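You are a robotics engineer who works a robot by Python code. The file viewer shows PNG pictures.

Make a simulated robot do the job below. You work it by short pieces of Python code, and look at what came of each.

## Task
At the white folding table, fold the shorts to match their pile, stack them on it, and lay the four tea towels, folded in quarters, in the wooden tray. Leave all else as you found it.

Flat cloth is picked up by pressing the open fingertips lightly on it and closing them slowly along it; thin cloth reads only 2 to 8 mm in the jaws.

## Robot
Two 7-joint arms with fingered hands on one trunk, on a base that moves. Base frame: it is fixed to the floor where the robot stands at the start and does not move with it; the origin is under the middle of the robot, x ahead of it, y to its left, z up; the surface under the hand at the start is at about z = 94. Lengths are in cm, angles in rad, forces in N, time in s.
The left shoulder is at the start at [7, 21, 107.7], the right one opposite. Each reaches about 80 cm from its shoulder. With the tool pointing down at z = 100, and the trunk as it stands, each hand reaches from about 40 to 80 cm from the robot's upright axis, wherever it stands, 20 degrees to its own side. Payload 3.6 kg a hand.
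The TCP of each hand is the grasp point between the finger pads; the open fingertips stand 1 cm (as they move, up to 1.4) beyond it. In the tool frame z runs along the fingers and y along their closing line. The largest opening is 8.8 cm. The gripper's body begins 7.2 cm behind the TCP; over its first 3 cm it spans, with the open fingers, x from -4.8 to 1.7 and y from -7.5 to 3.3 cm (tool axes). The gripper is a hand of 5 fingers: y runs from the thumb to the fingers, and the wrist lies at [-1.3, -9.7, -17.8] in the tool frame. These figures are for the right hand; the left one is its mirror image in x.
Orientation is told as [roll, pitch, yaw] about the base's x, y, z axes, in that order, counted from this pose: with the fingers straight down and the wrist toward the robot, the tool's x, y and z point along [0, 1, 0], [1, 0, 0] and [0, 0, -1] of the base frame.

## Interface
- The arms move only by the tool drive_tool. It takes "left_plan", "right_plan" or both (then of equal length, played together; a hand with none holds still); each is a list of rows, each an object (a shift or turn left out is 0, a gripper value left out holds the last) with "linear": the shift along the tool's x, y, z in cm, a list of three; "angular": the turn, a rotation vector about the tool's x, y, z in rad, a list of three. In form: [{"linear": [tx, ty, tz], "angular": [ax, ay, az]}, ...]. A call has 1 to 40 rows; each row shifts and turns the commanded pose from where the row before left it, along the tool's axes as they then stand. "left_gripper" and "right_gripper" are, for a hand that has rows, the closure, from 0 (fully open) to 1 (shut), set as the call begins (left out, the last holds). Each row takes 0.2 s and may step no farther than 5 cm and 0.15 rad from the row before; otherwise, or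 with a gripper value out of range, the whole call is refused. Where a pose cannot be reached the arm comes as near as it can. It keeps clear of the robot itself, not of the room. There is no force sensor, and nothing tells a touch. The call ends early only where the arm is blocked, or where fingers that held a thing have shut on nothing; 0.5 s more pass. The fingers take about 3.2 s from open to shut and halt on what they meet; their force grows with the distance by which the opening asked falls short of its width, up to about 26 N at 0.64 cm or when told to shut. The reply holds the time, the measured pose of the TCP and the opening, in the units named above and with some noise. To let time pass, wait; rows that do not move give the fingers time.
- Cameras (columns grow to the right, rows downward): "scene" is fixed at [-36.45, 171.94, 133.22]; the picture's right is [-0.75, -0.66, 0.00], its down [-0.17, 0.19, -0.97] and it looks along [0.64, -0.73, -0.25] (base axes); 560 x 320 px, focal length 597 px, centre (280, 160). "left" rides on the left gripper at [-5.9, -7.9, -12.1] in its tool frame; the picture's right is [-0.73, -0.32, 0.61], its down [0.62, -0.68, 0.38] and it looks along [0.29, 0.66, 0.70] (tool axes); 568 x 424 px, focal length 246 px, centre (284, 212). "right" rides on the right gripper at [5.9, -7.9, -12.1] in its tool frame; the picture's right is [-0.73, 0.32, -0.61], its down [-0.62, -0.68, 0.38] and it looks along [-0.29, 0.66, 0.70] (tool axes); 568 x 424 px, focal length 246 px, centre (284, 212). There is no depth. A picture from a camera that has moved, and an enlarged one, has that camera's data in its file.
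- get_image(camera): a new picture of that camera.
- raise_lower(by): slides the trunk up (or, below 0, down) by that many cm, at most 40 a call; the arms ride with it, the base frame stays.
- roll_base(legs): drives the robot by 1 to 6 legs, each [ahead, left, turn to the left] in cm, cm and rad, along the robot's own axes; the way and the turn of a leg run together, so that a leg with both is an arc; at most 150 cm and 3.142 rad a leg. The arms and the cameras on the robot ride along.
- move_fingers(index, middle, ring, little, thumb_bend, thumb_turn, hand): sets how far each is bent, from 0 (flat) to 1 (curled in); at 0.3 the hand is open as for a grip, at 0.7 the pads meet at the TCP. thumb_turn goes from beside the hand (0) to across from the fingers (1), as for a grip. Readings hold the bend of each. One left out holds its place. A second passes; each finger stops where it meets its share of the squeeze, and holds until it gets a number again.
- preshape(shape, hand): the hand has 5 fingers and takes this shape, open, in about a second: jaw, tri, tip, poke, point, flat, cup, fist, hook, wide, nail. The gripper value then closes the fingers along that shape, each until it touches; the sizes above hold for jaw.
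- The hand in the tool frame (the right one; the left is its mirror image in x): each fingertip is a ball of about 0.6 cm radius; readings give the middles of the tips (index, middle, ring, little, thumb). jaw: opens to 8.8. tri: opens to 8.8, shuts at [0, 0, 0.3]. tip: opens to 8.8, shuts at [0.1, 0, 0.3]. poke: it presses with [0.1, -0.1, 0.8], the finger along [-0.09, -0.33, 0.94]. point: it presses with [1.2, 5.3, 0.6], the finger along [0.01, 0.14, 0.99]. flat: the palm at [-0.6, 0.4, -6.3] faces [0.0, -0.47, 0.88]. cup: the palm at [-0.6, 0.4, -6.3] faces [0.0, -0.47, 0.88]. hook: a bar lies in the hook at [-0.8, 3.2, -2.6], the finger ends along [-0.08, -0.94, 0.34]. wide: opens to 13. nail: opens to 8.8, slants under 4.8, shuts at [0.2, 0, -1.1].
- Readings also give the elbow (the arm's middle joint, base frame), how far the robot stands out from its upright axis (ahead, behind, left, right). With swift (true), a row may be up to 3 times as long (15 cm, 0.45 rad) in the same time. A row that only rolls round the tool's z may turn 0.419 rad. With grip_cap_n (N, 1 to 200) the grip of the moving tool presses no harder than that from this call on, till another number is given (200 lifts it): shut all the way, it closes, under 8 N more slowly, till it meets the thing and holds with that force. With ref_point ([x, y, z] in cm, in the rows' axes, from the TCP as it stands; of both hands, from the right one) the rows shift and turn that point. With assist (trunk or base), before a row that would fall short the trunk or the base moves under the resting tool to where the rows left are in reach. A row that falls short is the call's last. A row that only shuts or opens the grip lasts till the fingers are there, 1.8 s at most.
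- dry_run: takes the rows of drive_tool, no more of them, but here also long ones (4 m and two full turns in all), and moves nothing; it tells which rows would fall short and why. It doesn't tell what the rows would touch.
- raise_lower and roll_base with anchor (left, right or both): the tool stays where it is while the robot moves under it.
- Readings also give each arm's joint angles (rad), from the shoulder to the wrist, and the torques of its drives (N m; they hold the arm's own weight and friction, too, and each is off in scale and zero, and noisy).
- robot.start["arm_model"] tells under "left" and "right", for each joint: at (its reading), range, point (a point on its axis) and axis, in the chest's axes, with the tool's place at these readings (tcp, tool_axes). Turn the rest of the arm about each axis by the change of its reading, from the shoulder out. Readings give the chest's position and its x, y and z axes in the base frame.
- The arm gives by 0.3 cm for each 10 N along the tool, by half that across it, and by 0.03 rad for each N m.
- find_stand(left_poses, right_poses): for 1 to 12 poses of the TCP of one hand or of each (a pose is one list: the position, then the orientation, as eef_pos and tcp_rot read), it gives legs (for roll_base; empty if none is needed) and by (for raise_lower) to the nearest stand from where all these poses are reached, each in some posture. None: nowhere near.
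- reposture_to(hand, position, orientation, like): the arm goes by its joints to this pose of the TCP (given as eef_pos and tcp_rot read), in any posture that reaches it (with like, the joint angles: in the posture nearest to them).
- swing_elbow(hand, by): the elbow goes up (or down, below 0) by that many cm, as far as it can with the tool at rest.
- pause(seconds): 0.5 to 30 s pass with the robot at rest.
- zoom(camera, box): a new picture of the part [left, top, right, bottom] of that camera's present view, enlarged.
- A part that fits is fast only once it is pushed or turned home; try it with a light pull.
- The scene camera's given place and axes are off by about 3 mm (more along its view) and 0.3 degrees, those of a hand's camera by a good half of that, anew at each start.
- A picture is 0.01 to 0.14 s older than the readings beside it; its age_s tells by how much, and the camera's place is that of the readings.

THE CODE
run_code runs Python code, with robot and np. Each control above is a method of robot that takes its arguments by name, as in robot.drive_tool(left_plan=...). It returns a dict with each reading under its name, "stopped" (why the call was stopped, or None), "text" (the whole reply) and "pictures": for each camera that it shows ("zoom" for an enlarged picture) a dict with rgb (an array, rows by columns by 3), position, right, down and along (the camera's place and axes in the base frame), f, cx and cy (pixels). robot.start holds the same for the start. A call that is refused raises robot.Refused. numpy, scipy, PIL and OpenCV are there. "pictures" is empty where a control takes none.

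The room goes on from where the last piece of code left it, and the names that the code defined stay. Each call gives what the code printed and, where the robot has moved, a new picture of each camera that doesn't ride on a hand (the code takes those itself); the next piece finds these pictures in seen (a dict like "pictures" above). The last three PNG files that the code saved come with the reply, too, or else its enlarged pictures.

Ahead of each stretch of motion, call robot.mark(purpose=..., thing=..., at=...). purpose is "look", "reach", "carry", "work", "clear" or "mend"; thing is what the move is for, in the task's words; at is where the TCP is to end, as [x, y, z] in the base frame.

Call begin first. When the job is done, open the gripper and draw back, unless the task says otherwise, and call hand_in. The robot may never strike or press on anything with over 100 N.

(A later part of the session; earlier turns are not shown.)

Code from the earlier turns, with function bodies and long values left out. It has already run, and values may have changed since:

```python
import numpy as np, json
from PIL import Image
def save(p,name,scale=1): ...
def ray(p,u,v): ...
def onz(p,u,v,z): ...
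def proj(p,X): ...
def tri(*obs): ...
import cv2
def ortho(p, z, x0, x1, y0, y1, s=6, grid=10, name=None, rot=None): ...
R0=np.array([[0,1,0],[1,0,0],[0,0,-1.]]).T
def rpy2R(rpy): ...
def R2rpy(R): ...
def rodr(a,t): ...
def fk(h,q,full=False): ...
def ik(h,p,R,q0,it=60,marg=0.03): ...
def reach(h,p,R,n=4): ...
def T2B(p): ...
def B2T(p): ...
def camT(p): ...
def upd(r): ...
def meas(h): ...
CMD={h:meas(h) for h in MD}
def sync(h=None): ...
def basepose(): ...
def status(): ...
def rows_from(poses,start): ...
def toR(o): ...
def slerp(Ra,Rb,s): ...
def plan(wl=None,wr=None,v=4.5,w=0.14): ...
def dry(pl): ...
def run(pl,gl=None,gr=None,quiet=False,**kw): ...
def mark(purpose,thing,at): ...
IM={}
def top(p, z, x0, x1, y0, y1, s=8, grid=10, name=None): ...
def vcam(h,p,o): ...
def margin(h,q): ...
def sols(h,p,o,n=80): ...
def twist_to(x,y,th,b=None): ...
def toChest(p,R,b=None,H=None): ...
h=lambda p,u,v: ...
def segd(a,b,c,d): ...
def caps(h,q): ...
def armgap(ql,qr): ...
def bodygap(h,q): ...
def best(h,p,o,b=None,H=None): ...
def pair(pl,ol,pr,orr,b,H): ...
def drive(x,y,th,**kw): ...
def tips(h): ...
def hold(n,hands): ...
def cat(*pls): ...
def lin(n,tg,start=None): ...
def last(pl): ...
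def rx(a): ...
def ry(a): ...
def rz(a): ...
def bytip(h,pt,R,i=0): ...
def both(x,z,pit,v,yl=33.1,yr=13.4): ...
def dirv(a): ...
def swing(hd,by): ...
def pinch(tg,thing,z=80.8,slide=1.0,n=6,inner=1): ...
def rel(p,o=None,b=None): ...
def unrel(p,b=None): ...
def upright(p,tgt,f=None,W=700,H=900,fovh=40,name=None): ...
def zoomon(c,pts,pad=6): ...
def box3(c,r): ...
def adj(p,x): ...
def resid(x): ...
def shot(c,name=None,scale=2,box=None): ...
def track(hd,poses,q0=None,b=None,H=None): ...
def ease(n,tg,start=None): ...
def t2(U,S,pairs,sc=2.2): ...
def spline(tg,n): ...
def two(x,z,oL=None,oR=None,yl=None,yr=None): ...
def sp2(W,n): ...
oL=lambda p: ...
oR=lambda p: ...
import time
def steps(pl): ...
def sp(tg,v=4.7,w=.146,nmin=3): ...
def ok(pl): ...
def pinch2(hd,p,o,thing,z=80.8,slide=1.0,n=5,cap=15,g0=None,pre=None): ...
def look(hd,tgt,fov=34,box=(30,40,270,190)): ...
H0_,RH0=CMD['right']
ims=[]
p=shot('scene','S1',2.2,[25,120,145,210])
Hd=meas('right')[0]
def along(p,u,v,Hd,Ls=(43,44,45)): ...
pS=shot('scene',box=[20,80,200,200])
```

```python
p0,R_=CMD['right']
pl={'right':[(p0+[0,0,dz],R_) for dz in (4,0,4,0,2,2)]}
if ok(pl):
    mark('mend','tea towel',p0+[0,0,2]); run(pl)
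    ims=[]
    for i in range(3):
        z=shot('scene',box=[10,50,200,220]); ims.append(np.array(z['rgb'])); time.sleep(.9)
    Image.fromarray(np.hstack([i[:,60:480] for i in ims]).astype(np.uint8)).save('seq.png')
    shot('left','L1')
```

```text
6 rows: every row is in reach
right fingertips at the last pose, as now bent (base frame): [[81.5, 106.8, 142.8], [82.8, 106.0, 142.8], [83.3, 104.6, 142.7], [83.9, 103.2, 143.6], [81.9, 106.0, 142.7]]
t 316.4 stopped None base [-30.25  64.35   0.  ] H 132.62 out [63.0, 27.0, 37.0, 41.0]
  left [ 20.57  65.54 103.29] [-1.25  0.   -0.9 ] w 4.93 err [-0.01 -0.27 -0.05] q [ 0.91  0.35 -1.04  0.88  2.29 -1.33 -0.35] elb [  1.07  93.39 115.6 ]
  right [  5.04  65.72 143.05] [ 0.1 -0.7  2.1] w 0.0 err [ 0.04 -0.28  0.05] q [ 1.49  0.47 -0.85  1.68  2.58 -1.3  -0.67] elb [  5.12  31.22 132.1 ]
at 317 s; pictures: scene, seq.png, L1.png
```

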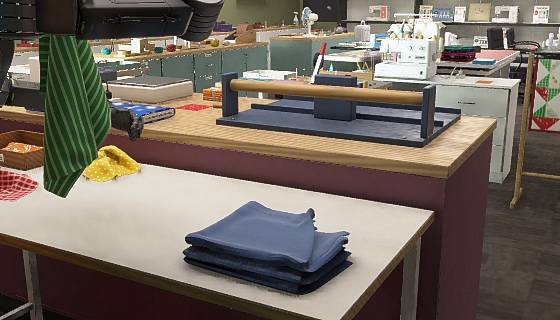

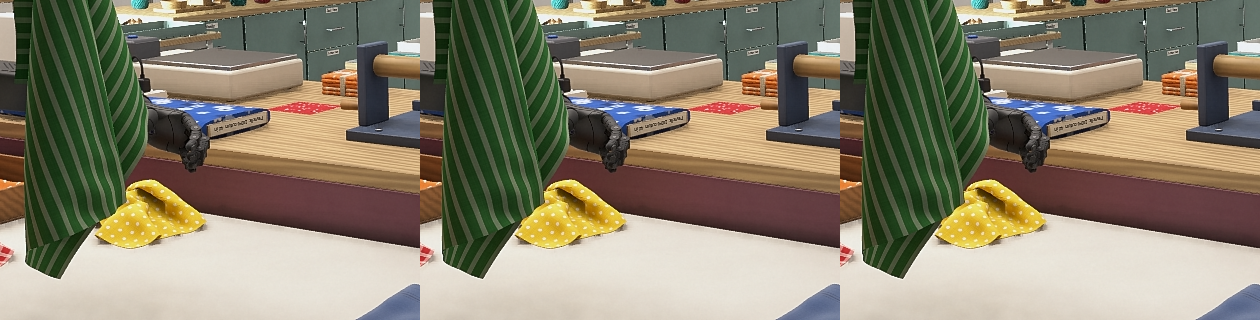

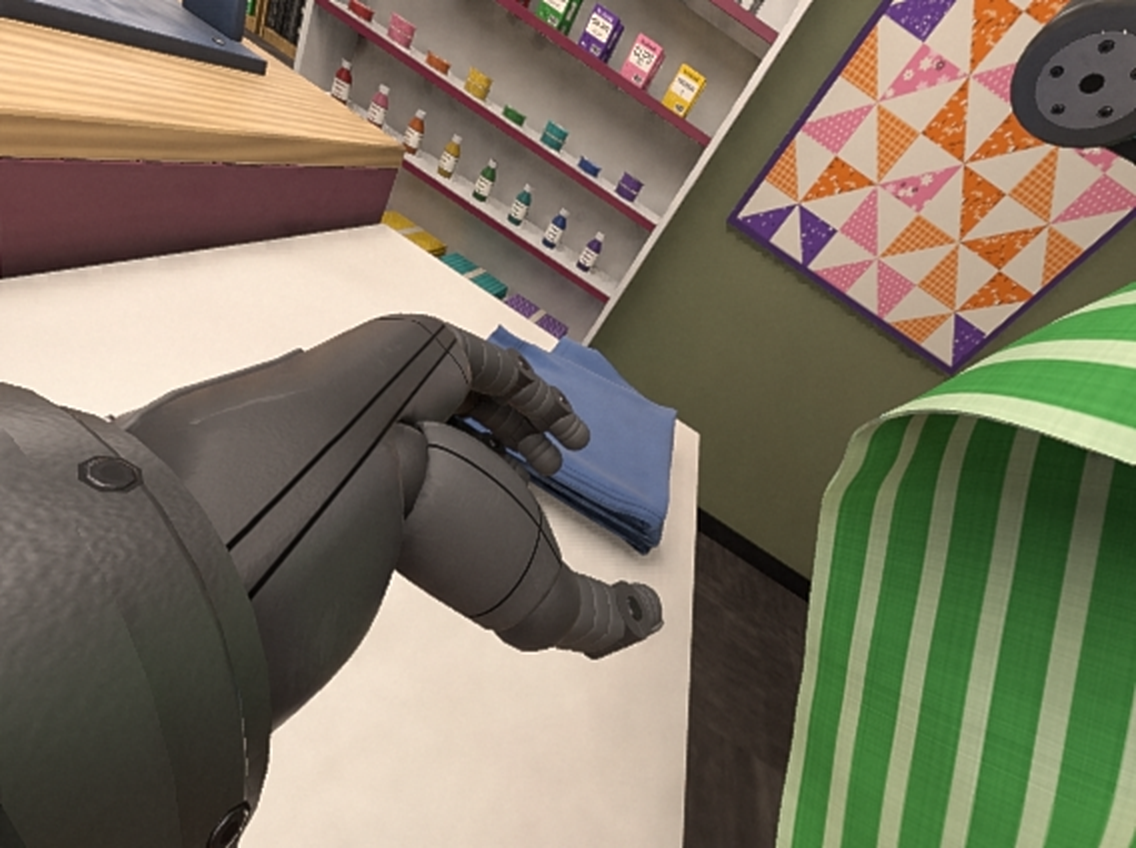

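```python
for C_ in ([5,58,101.7],[3,64,101.7],[0,70,101.7],[-3,62,101.7]):
  print(C_)
  for a_ in (-1.0,-1.2,-1.4,-1.6):
    row=[]
    for rl in (-1.45,-1.2,-.9,-.6):
        RLg=rz(a_)@rx(rl)@R0
        pl=lin(5,{'left':(np.array(C_)-RLg[:,2]*12,RLg)}); pl=cat(pl,lin(4,{'left':(C_,RLg)},last(pl)))
        ql,ml=track('left',pl['left']); row.append(None if ql is None else (round(float(ml),2),round(float(margin('left',ql).min()),2)))
    print('  ',a_,row)
```

```text
[5, 58, 101.7]
   -1.0 [(0.0, 0.34), (0.09, 0.48), (0.15, 0.62), (0.21, 0.58)]
   -1.2 [None, (0.0, 0.33), (0.1, 0.4), (0.16, 0.52)]
   -1.4 [None, None, (0.0, 0.26), (0.11, 0.36)]
   -1.6 [None, None, None, (0.0, 0.2)]
[3, 64, 101.7]
   -1.0 [(0.0, 0.35), (0.09, 0.44), (0.15, 0.58), (0.2, 0.44)]
   -1.2 [None, (0.0, 0.32), (0.09, 0.37), (0.15, 0.5)]
   -1.4 [None, None, (0.0, 0.25), (0.1, 0.33)]
   -1.6 [None, None, (0.0, 0.3), (0.0, 0.19)]
[0, 70, 101.7]
   -1.0 [(0.0, 0.27), (0.09, 0.4), (0.14, 0.5), (0.2, 0.31)]
   -1.2 [None, (0.0, 0.31), (0.09, 0.35), (0.15, 0.41)]
   -1.4 [None, None, (0.0, 0.25), (0.1, 0.32)]
   -1.6 [None, None, (0.0, 0.28), (0.0, 0.2)]
[-3, 62, 101.7]
   -1.0 [(0.09, 0.46), (0.13, 0.6), (0.19, 0.43), (0.24, 0.26)]
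   -1.2 [(0.0, 0.34), (0.08, 0.37), (0.13, 0.51), (0.19, 0.36)]
   -1.4 [None, (0.0, 0.3), (0.09, 0.32), (0.14, 0.44)]
   -1.6 [None, None, (0.0, 0.23), (0.1, 0.29)]
at 317 s; pictures: none, as the robot has not moved
```

```python
RLg=rz(-1.25)@rx(-1.1)@R0
pl=sp({'left':[([20,58,103.3],slerp(CMD['left'][1],RLg,.5)),([17,53,103],RLg)]},v=3.2)
if ok(pl):
    mark('reach','tea towel',[17,53,103]); run(pl)
    look('left',[6,59,101],20,(45,105,150,195))
```

```text
6 rows: every row is in reach
left fingertips at the last pose, as now bent (base frame): [[68.6, 90.6, 103.3], [68.9, 90.1, 102.0], [69.4, 89.3, 100.9], [70.2, 88.3, 100.3], [74.2, 93.6, 102.9]]
t 319.3 stopped None base [-30.25  64.35   0.  ] H 132.72 out [65.0, 27.0, 27.0, 41.0]
  left [ 16.95  52.62 102.94] [-1.1   0.   -1.25] w 4.93 err [-0.05 -0.38 -0.06] q [ 1.22 -0.12 -1.83  0.41  2.86 -1.41 -0.68] elb [  4.78  78.87 121.6 ]
  right [  5.02  65.55 143.04] [ 0.1 -0.7  2.1] w 0.0 err [ 0.02 -0.45  0.04] q [ 1.48  0.47 -0.85  1.68  2.58 -1.3  -0.68] elb [  5.1   31.13 132.1 ]
at 319 s; pictures: scene, L1.png, U1.png, S1.png
```

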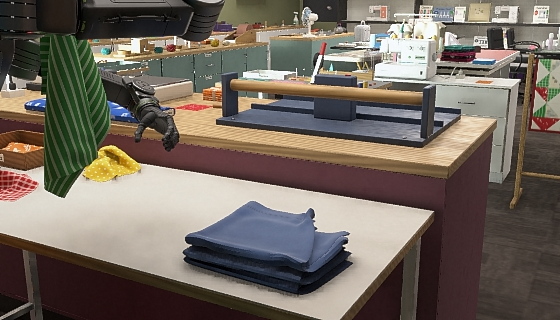

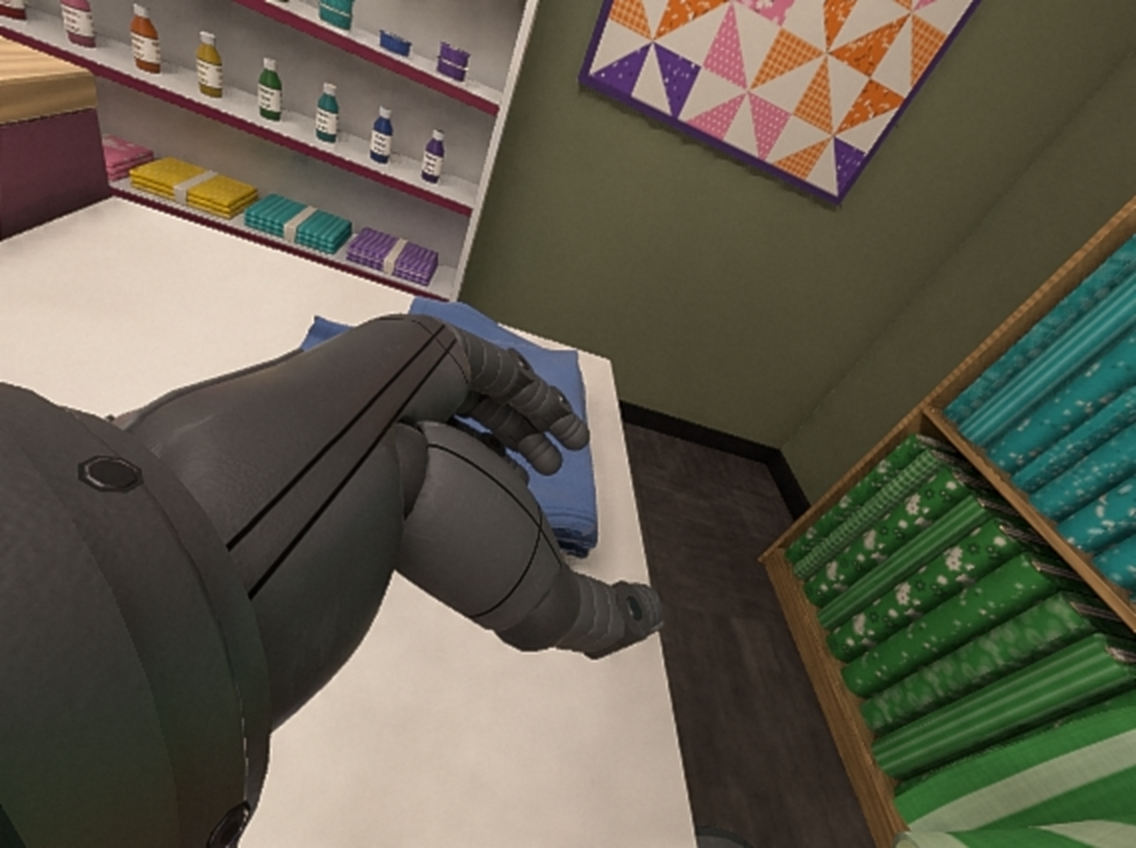

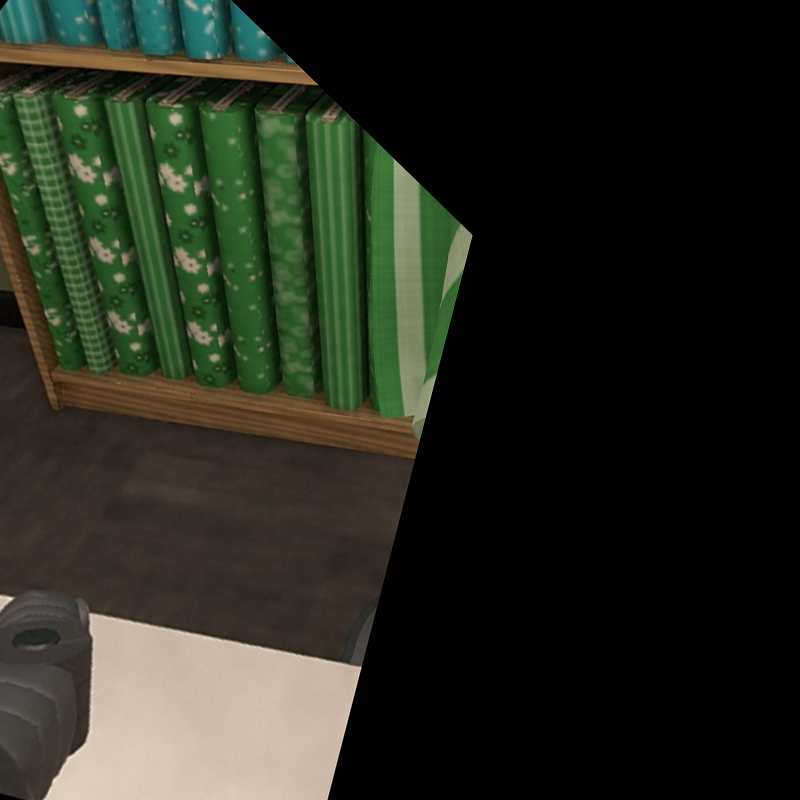

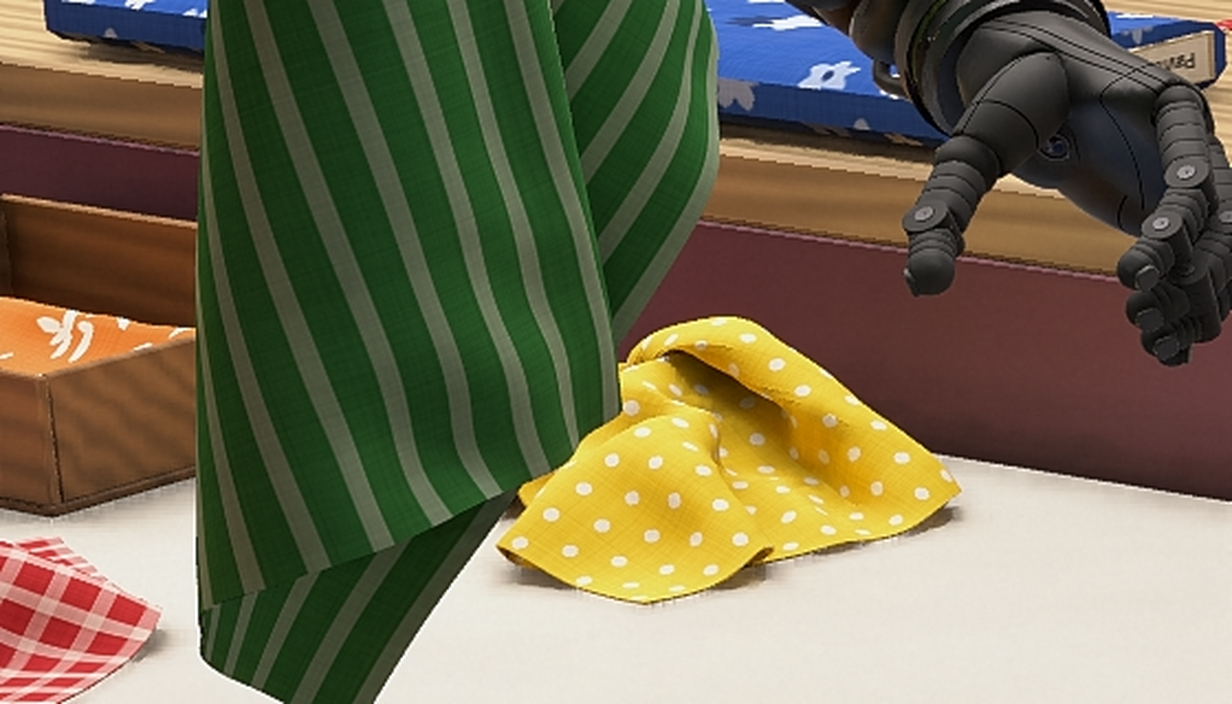

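```python
print(t2('U1','S1',[('sil',(381,416),(620,410))]))
RL2=rz(-1.1)@rx(-1.15)@R0
pl=sp({'left':[([11.8,55,105.5],RLg),([11.3,60.5,106],RLg),([10.3,66,106],RL2),([10.5,70.5,106],RL2)]},v=1.9)
pl=cat(pl,ease(6,{'left':([21,69,105.5],RL2)},last(pl)))
if ok(pl):
    mark('mend','tea towel',[21,69,105.5]); run(pl)
    time.sleep(2.6)
    look('left',[9,63,101],22,(35,105,155,200))
```

```text
sil [  6.26  58.55 100.59] [0.02, 0.02] 12.3 43.1
{'sil': array([  6.26,  58.55, 100.59])}
24 rows: left hand would fall short: row 24 (row 24: joint 5, 6 at its end (1 is at the shoulder); short by 0.9 cm and 0.0 rad; the last pose is in reach with the trunk moved by -10.0 cm; with assist the robot looks for a place from which the rows are in reach)
left fingertips at the last pose, as now bent (base frame): [[85.3, 89.7, 105.8], [85.7, 89.2, 104.5], [86.2, 88.6, 103.4], [87.2, 87.7, 102.7], [90.5, 93.5, 105.4]]
at 319 s; pictures: scene
```

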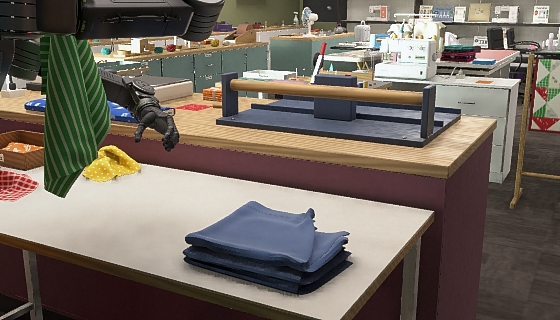

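```python
RL2=rz(-1.05)@rx(-1.1)@R0; RL3=rz(-.9)@rx(-1.15)@R0
pl=sp({'left':[([11.8,55,105.5],RLg),([11.3,60.5,106],RLg),([10.3,66,106],RL2),([10.5,70.5,106],RL2)]},v=1.9)
pl=cat(pl,ease(6,{'left':([20.5,71,105],RL3)},last(pl)))
if ok(pl):
    mark('mend','tea towel',[20.5,71,105]); run(pl)
    time.sleep(2.6)
    look('left',[9,63,101],22,(35,105,155,200))
```

```text
24 rows: every row is in reach
left fingertips at the last pose, as now bent (base frame): [[87.5, 90.1, 105.3], [88.0, 89.7, 104.0], [88.6, 89.2, 102.9], [89.8, 88.5, 102.2], [91.8, 94.8, 104.9]]
t 324.8 stopped None base [-30.25  64.35   0.  ] H 132.69 out [62.0, 27.0, 42.0, 41.0]
  left [ 20.48  70.77 104.97] [-1.15  0.   -0.9 ] w 4.93 err [-0.02 -0.23 -0.03] q [ 1.07  0.56 -1.37  1.03  2.55 -1.24 -0.45] elb [  1.25  98.97 120.1 ]
  right [  5.01  65.69 143.04] [ 0.1 -0.7  2.1] w 0.0 err [ 0.01 -0.31  0.04] q [ 1.48  0.47 -0.85  1.68  2.58 -1.3  -0.68] elb [  5.1   31.13 132.1 ]
at 328 s; pictures: scene, L1.png, U1.png, S1.png
```

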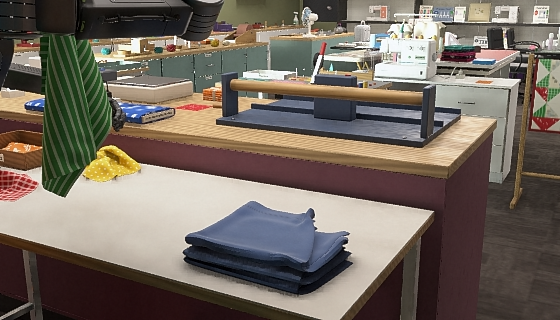

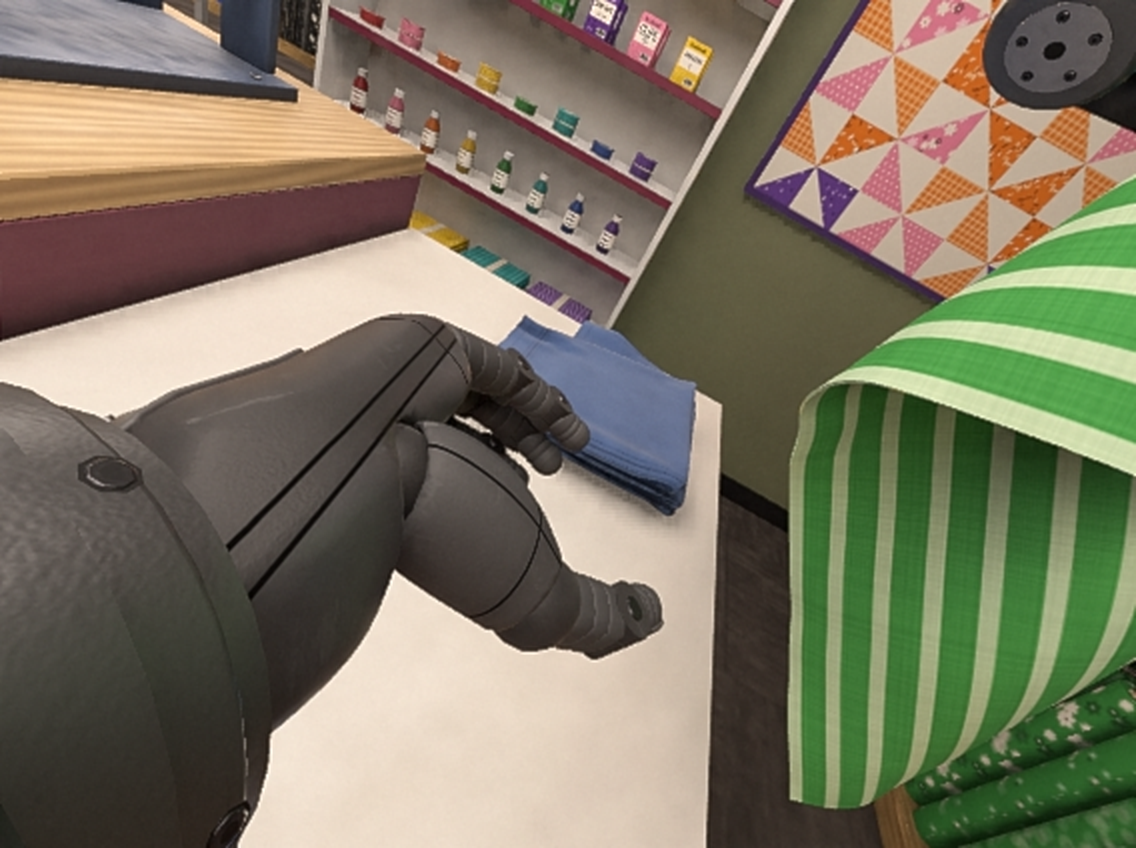

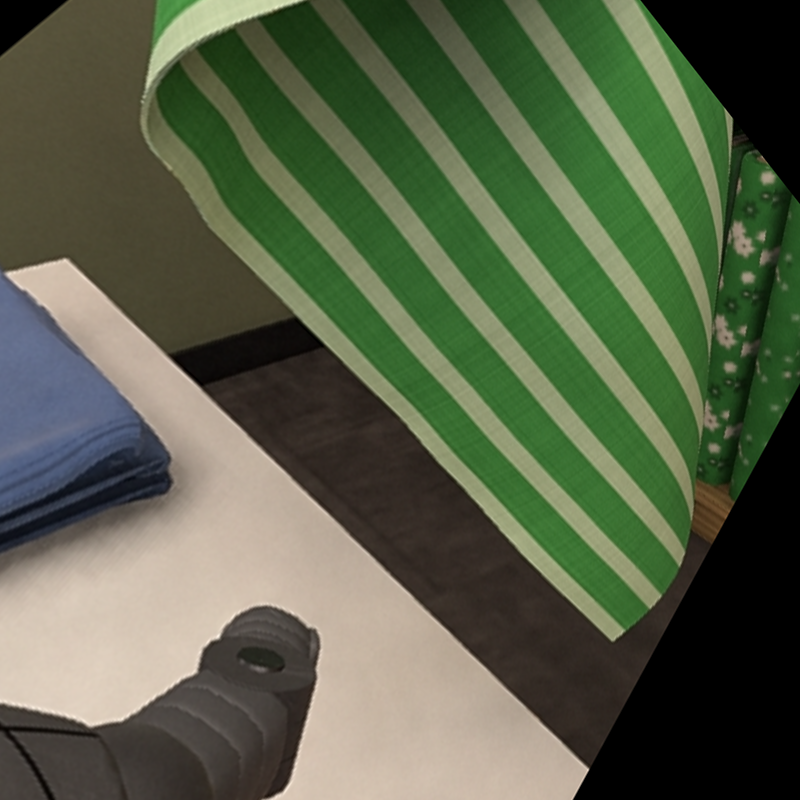

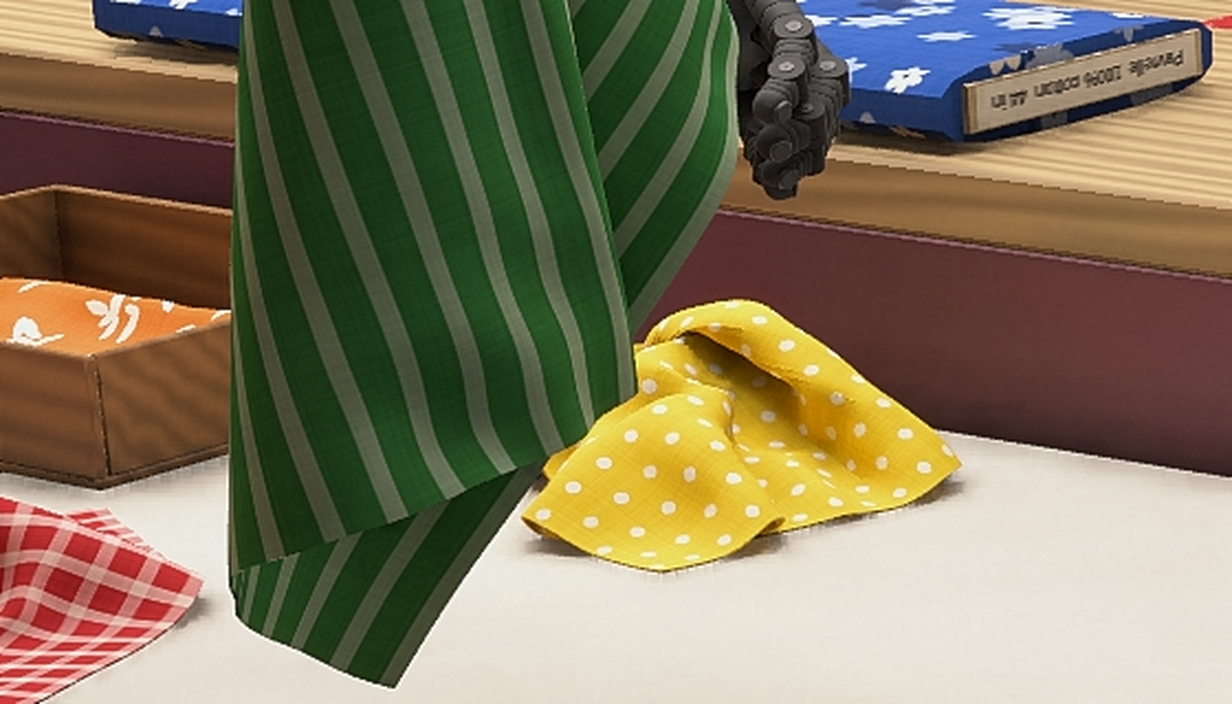

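```python
p=shot('scene','S1',2.2,[0,25,150,125])
Hd=meas('right')[0]
Lold=IM['L2']
print(np.array(Lold['position']))
for L_ in (28,29,30):
    print(L_,along(Lold,851/2,222/2,np.array([25.0,56.6,141.0]),(L_,)))
```

```text
[ 19.26  81.62 108.91]
28 [None]
29 [[[30.6, 59.3, 112.7], [34.3, 52.0, 113.9]]]
30 [[[28.5, 63.4, 112.0], [36.3, 48.0, 114.6]]]
at 331 s; pictures: S1.png
```

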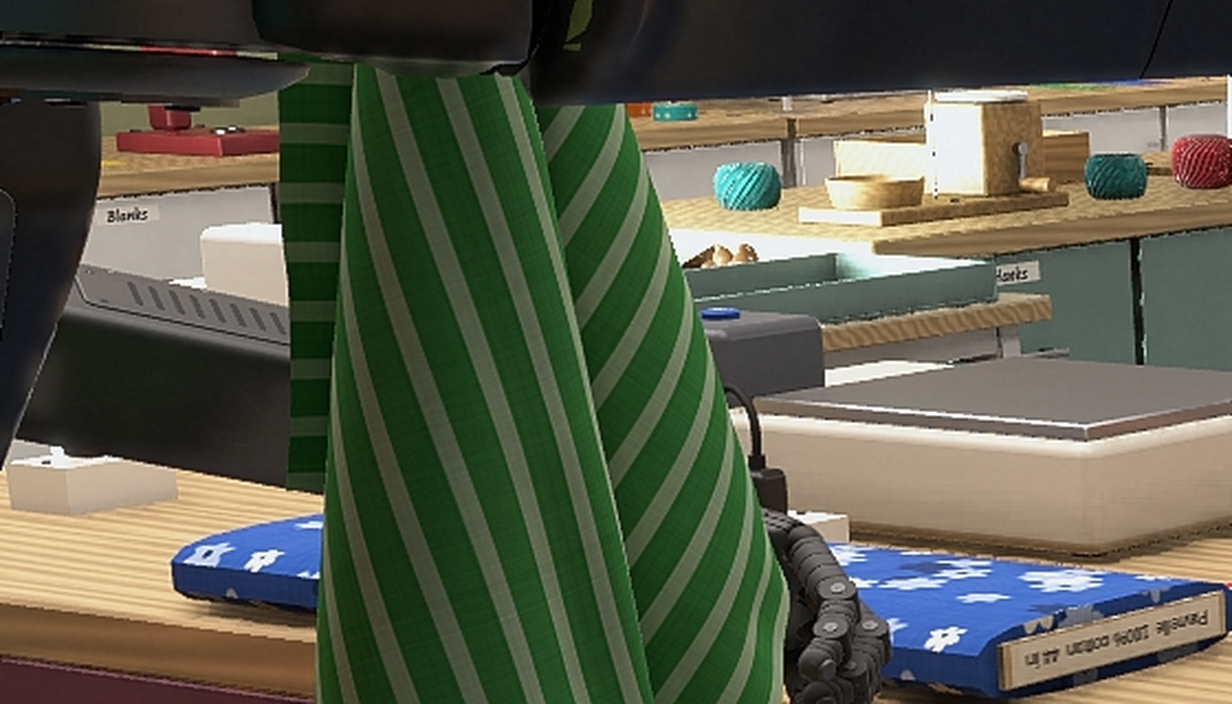

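```python
Hh=np.array([25,60,141.]); RHh=rz(1.0)@RH0
RLg=rz(-.15)@rx(-1.35)@R0
pl=ease(16,{'right':(Hh,RHh),'left':([28.5,78,114],RLg)}); print(steps(pl))
if ok(cat(pl,lin(3,{'right':(None,None),'left':([27,63,113.5],None)},last(pl)))):
    mark('reach','tea towel',[28.5,78,114])
    if run(pl):
        time.sleep(2.6)
        look('left',[27,65,113],20,(90,20,230,120))
```

```text
(np.float64(2.046124559228794), 0.09754516100806407)
19 rows: every row is in reach
left fingertips at the last pose, as now bent (base frame): [[83.3, 81.0, 113.9], [83.6, 81.0, 112.6], [84.2, 81.0, 111.3], [85.3, 81.3, 110.3], [83.1, 87.4, 113.5]]
right fingertips at the last pose, as now bent (base frame): [[80.3, 85.9, 140.9], [80.4, 84.4, 140.8], [79.6, 83.2, 140.6], [78.7, 82.0, 141.6], [79.9, 85.2, 140.7]]
t 335.4 stopped None base [-30.25  64.35   0.  ] H 132.72 out [65.0, 27.0, 50.0, 48.0]
  left [ 28.45  77.72 114.03] [-1.35  0.   -0.15] w 4.93 err [-0.05 -0.28  0.03] q [ 0.84  0.87 -0.97  1.45  2.46 -0.62  0.03] elb [ -6.   107.09 119.5 ]
  right [ 25.02  59.67 141.  ] [ 0.1 -0.7  1.1] w 0.0 err [ 0.02 -0.33  0.  ] q [ 1.56  0.77 -1.05  1.65  2.02 -0.78 -0.29] elb [  0.62  23.7  134.  ]
at 338 s; pictures: scene, L1.png, U1.png, S1.png
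```

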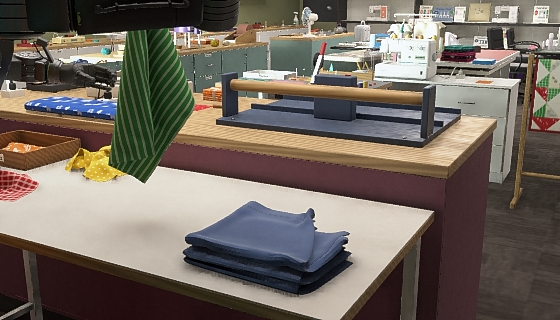

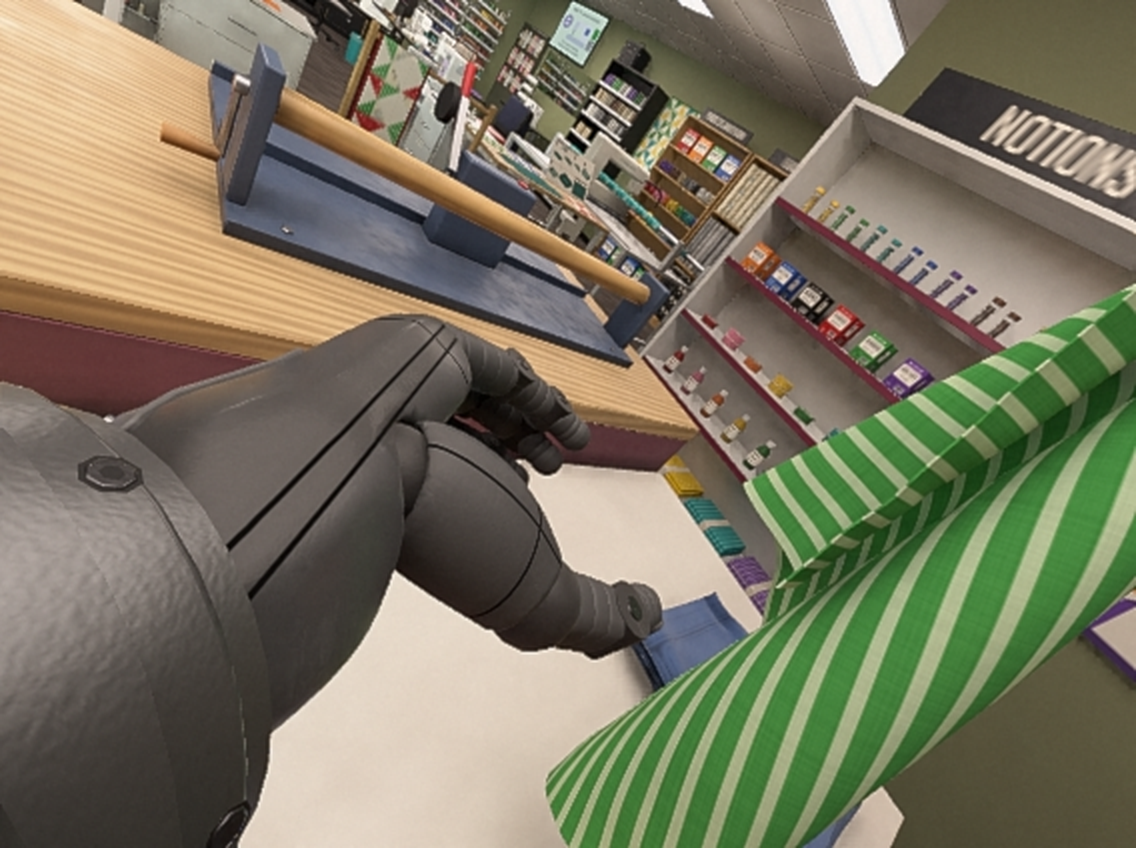

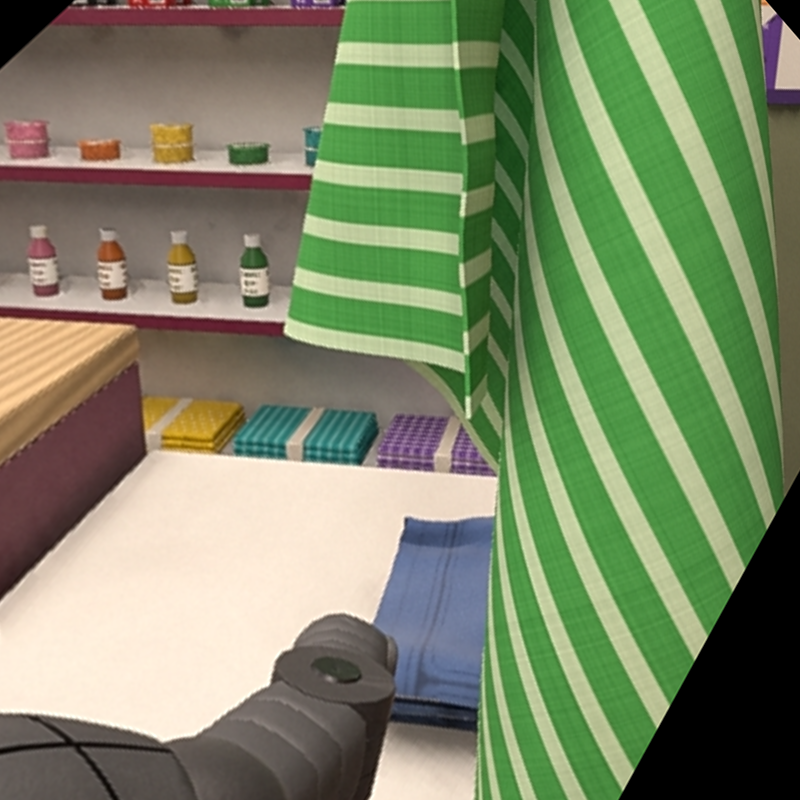

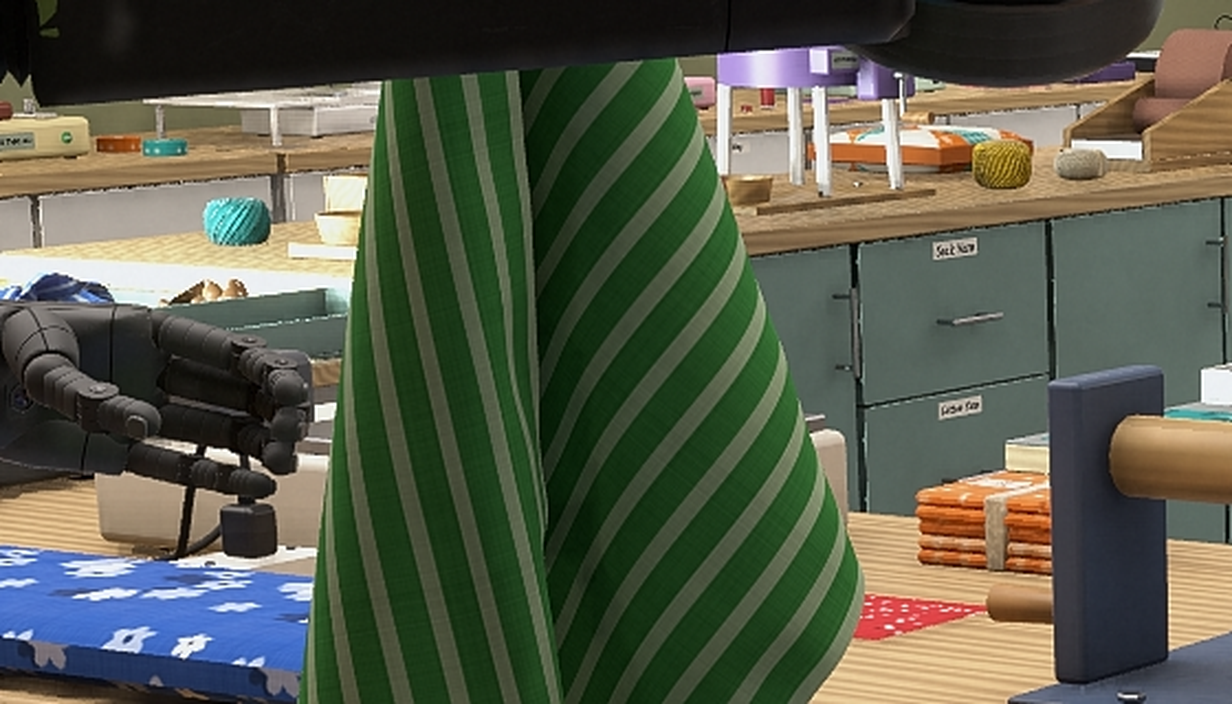

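```python
U_a=IM['U1']; Hd=meas('right')[0]
print(U_a['position'],U_a['f'])
print(along(U_a,468,418,Hd,(28.5,29.3,30)))
o1,d1=ray(U_a,468,418)
for P_ in (1.7,1.8):
    o2,d2=ray(U_a,460,55); 
    t=5*P_/((d2[2]/np.linalg.norm(d2[:2]))-(d1[2]/np.linalg.norm(d1[:2]))); print(P_,o1+d1*t/np.linalg.norm(d1[:2]))
RLg=rz(-.25)@rx(-1.4)@R0
pl=ease(4,{'left':([27.3,72.5,114],RLg)})
if ok(pl):
    mark('reach','tea towel',[27.3,72.5,114]); run(pl,gl=.56)
    look('left',[25.5,66,114],14,(90,20,230,120))
```

```text
[ 22.23  89.36 122.36] 1061.117551000731
[[[24.3, 73.1, 115.9], [25.0, 67.1, 113.5]], [[23.8, 77.1, 117.5], [25.5, 63.2, 111.9]], [[23.5, 79.3, 118.3], [25.8, 61.0, 111.0]]]
1.7 [ 25.25  65.22 112.74]
1.8 [ 25.43  63.8  112.17]
4 rows: every row is in reach
left fingertips at the last pose, as now bent (base frame): [[92.3, 82.7, 114.5], [92.6, 82.7, 113.1], [93.1, 82.7, 111.8], [94.2, 82.8, 110.7], [92.8, 89.1, 114.0]]
t 339.6 stopped None base [-30.25  64.35   0.  ] H 132.72 out [64.0, 27.0, 48.0, 48.0]
  left [ 27.25  72.25 113.96] [-1.4  -0.   -0.25] w 3.85 err [-0.05 -0.25 -0.04] q [ 0.84  0.76 -0.98  1.45  2.44 -0.63  0.04] elb [ -4.39 104.59 118.1 ]
  right [ 25.01  59.65 141.01] [ 0.1 -0.7  1.1] w 0.0 err [ 0.01 -0.35  0.01] q [ 1.56  0.77 -1.05  1.65  2.02 -0.78 -0.29] elb [  0.62  23.7  134.  ]
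at 340 s; pictures: scene, L1.png, U1.png, S1.png
```

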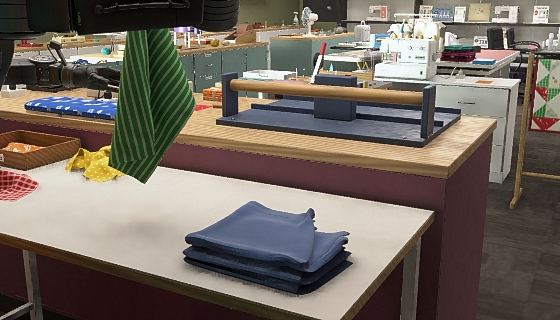

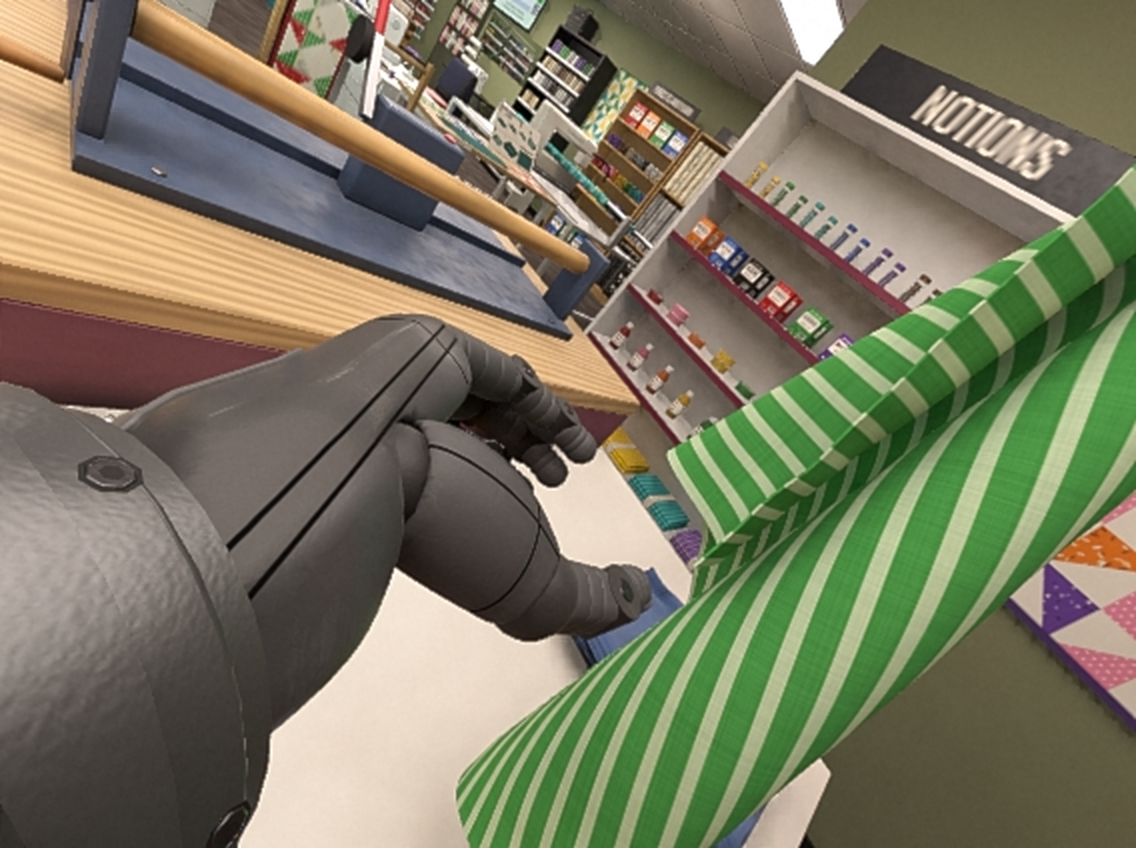

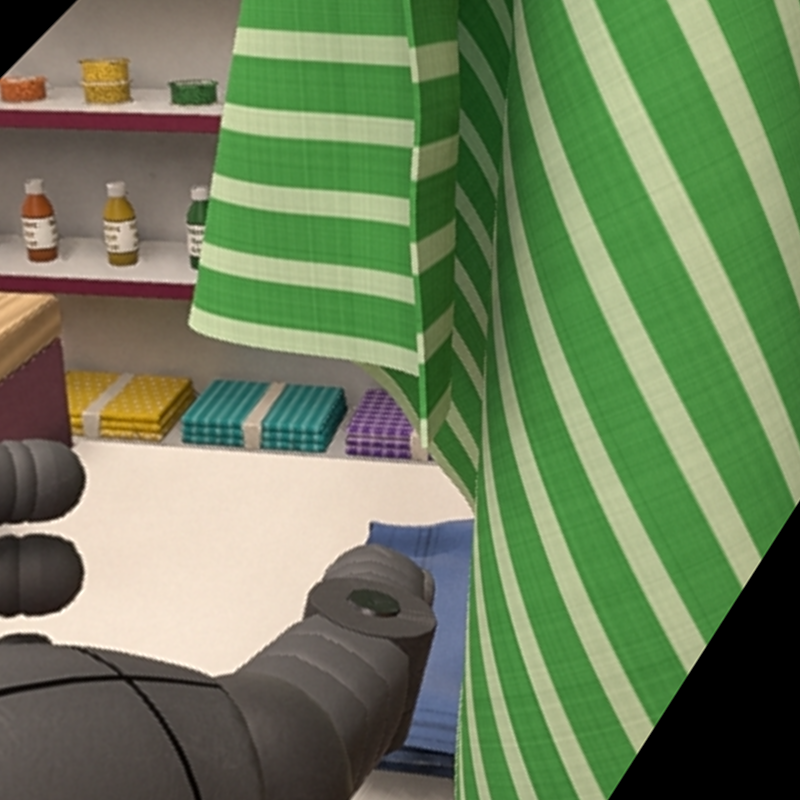

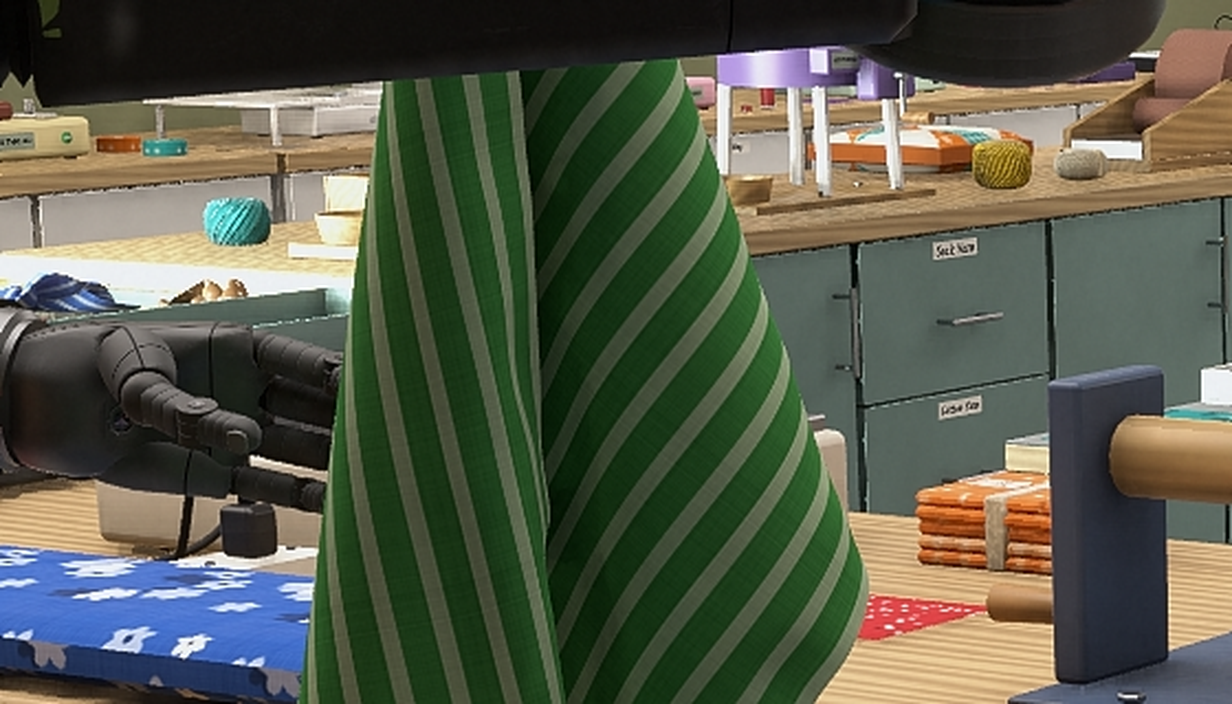

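```python
U_b=IM['U1']
for n_,a_,b_ in [('tip',(469,418),(425,449)),('s1',(465,345),(420,361)),('s2',(463,289),(415,274)),('s3',(463,215),(414,182)),('s4',(461,143),(412,83)),('foldL',(285,332),(189,327)),('bend',(487,385),(450,397))]:
    X,e=tri((U_a,*a_),(U_b,*b_)); print(n_,X,e,round(np.linalg.norm(X-Hd),1))
print(along(U_b,425,449,Hd,(28.5,29,29.5)))
print(tips('left'))
```

```text
tip [ 25.23  64.99 112.63] [0.03, 0.03] 28.9
s1 [ 25.08  66.93 115.13] [0.08, 0.08] 26.9
s2 [ 25.81  62.42 115.25] [0.0, 0.0] 25.9
s3 [ 25.6   64.14 117.49] [0.05, 0.05] 23.9
s4 [ 26.24  60.3  118.71] [0.03, 0.03] 22.3
foldL [ 31.43  60.24 113.08] [0.0, 0.0] 28.6
bend [ 25.2   61.48 112.27] [0.01, 0.01] 28.8
[[[23.5, 76.2, 117.8], [25.0, 66.5, 113.3]], [[23.2, 78.2, 118.7], [25.3, 64.5, 112.4]], [[23.0, 79.7, 119.5], [25.5, 63.0, 111.7]]]
[[ 29.62  71.32 114.36]
 [ 29.72  71.52 113.01]
 [ 29.86  71.95 111.65]
 [ 30.3   73.25 110.62]
 [ 24.59  72.66 113.91]]
at 340 s; pictures: none, as the robot has not moved
```

```python
G=np.array([26.2,62.9,114.3])
pl=sp({'left':[([26.45,67,114.3],RLg),(G,RLg)]},v=2.2)
if ok(pl):
    mark('reach','tea towel',G); run(pl,gl=.65)
    shot('left','ZL',2,box=[230,170,430,330]); print(tips('left'))
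```

```text
7 rows: every row is in reach
left fingertips at the last pose, as now bent (base frame): [[82.7, 82.5, 114.7], [83.0, 82.4, 113.4], [83.5, 82.3, 112.0], [84.8, 82.2, 110.9], [83.0, 87.6, 114.2]]
t 341.4 stopped None base [-30.25  64.35   0.  ] H 132.66 out [62.0, 27.0, 45.0, 48.0]
  left [ 26.16  62.57 114.27] [-1.4  -0.   -0.25] w 3.04 err [-0.04 -0.33 -0.03] q [ 0.94  0.64 -1.16  1.54  2.31 -0.39  0.19] elb [ -1.32 101.27 118.1 ]
  right [ 25.02  59.61 141.  ] [ 0.1 -0.7  1.1] w 0.0 err [ 0.02 -0.39  0.  ] q [ 1.56  0.77 -1.05  1.65  2.02 -0.78 -0.29] elb [  0.62  23.7  134.  ]
[[ 28.09  61.66 114.74]
 [ 28.21  61.82 113.33]
 [ 28.38  62.45 112.01]
 [ 29.    63.71 110.9 ]
 [ 24.01  62.92 114.22]]
at 341 s; pictures: scene, ZL.png
```

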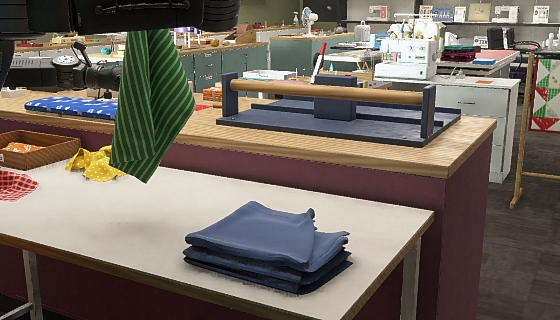

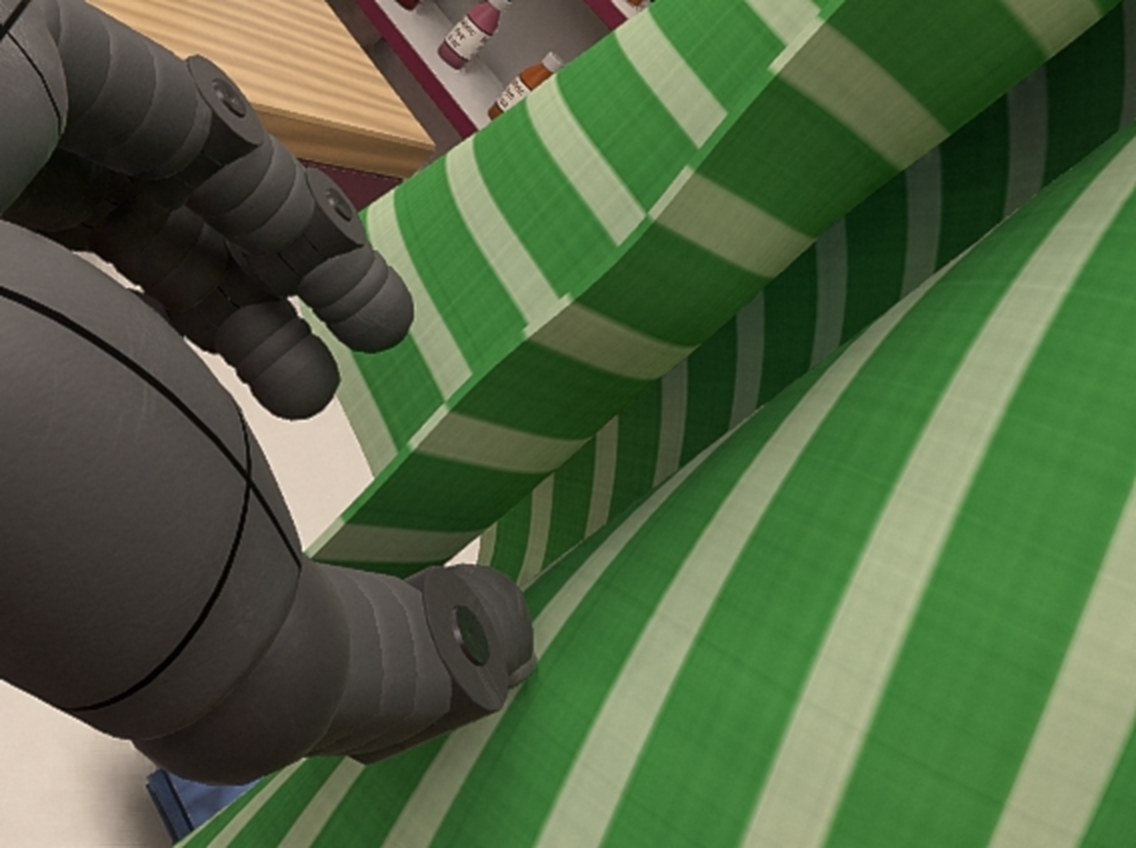

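```python
Z=IM['ZL']
for n_,a_,b_ in [('s1 lo',(420,361),(410,445)),('s1 hi',(419,333),(445,405)),('s2 lo',(415,274),(524,333)),('s3 lo',(414,182),(650,215)),('s0 hi',(423,420),(342,520))]:
    X,e=tri((U_b,*a_),h(Z,*b_)); print(n_,X,e)
print(proj(Z,meas('left')[0])*2)
```

```text
s1 lo [ 26.34  60.81 113.32] [0.64, 0.64]
s1 hi [ 26.33  61.02 114.12] [0.7, 0.7]
s2 lo [ 26.37  60.97 115.49] [0.74, 0.74]
s3 lo [ 26.06  62.09 117.83] [0.82, 0.82]
s0 hi [ 26.3   60.62 111.74] [0.58, 0.58]
[370.76 467.69]
at 341 s; pictures: none, as the robot has not moved
```

```python
def vert(p,uvs,P_):
    rs=[ray(p,*uv) for uv in uvs]; sl=np.array([d[2]/np.linalg.norm(d[:2]) for o,d in rs]); k=np.polyfit(np.arange(len(sl)),sl,1)[0]; t=P_/k
    return [(o+d*t/np.linalg.norm(d[:2])).round(2) for o,d in rs]
for P_ in (1.7,1.78):
    print(P_,vert(U_b,[(425,449),(420,361),(415,274),(414,182)],P_)[0], vert(Z,[(305/2,557/2),(410/2,445/2),(524/2,333/2),(650/2,215/2)],P_)[:2])
print(meas('left')[0])
```

```text
1.7 [ 25.26  64.59 112.44] [array([ 25.22,  64.43, 114.17]), array([ 25.3 ,  64.46, 115.97])]
1.78 [ 25.4   63.64 112.  ] [array([ 25.41,  63.92, 113.8 ]), array([ 25.49,  63.95, 115.68])]
[ 26.16  62.57 114.27]
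at 341 s; pictures: none, as the robot has not moved
```

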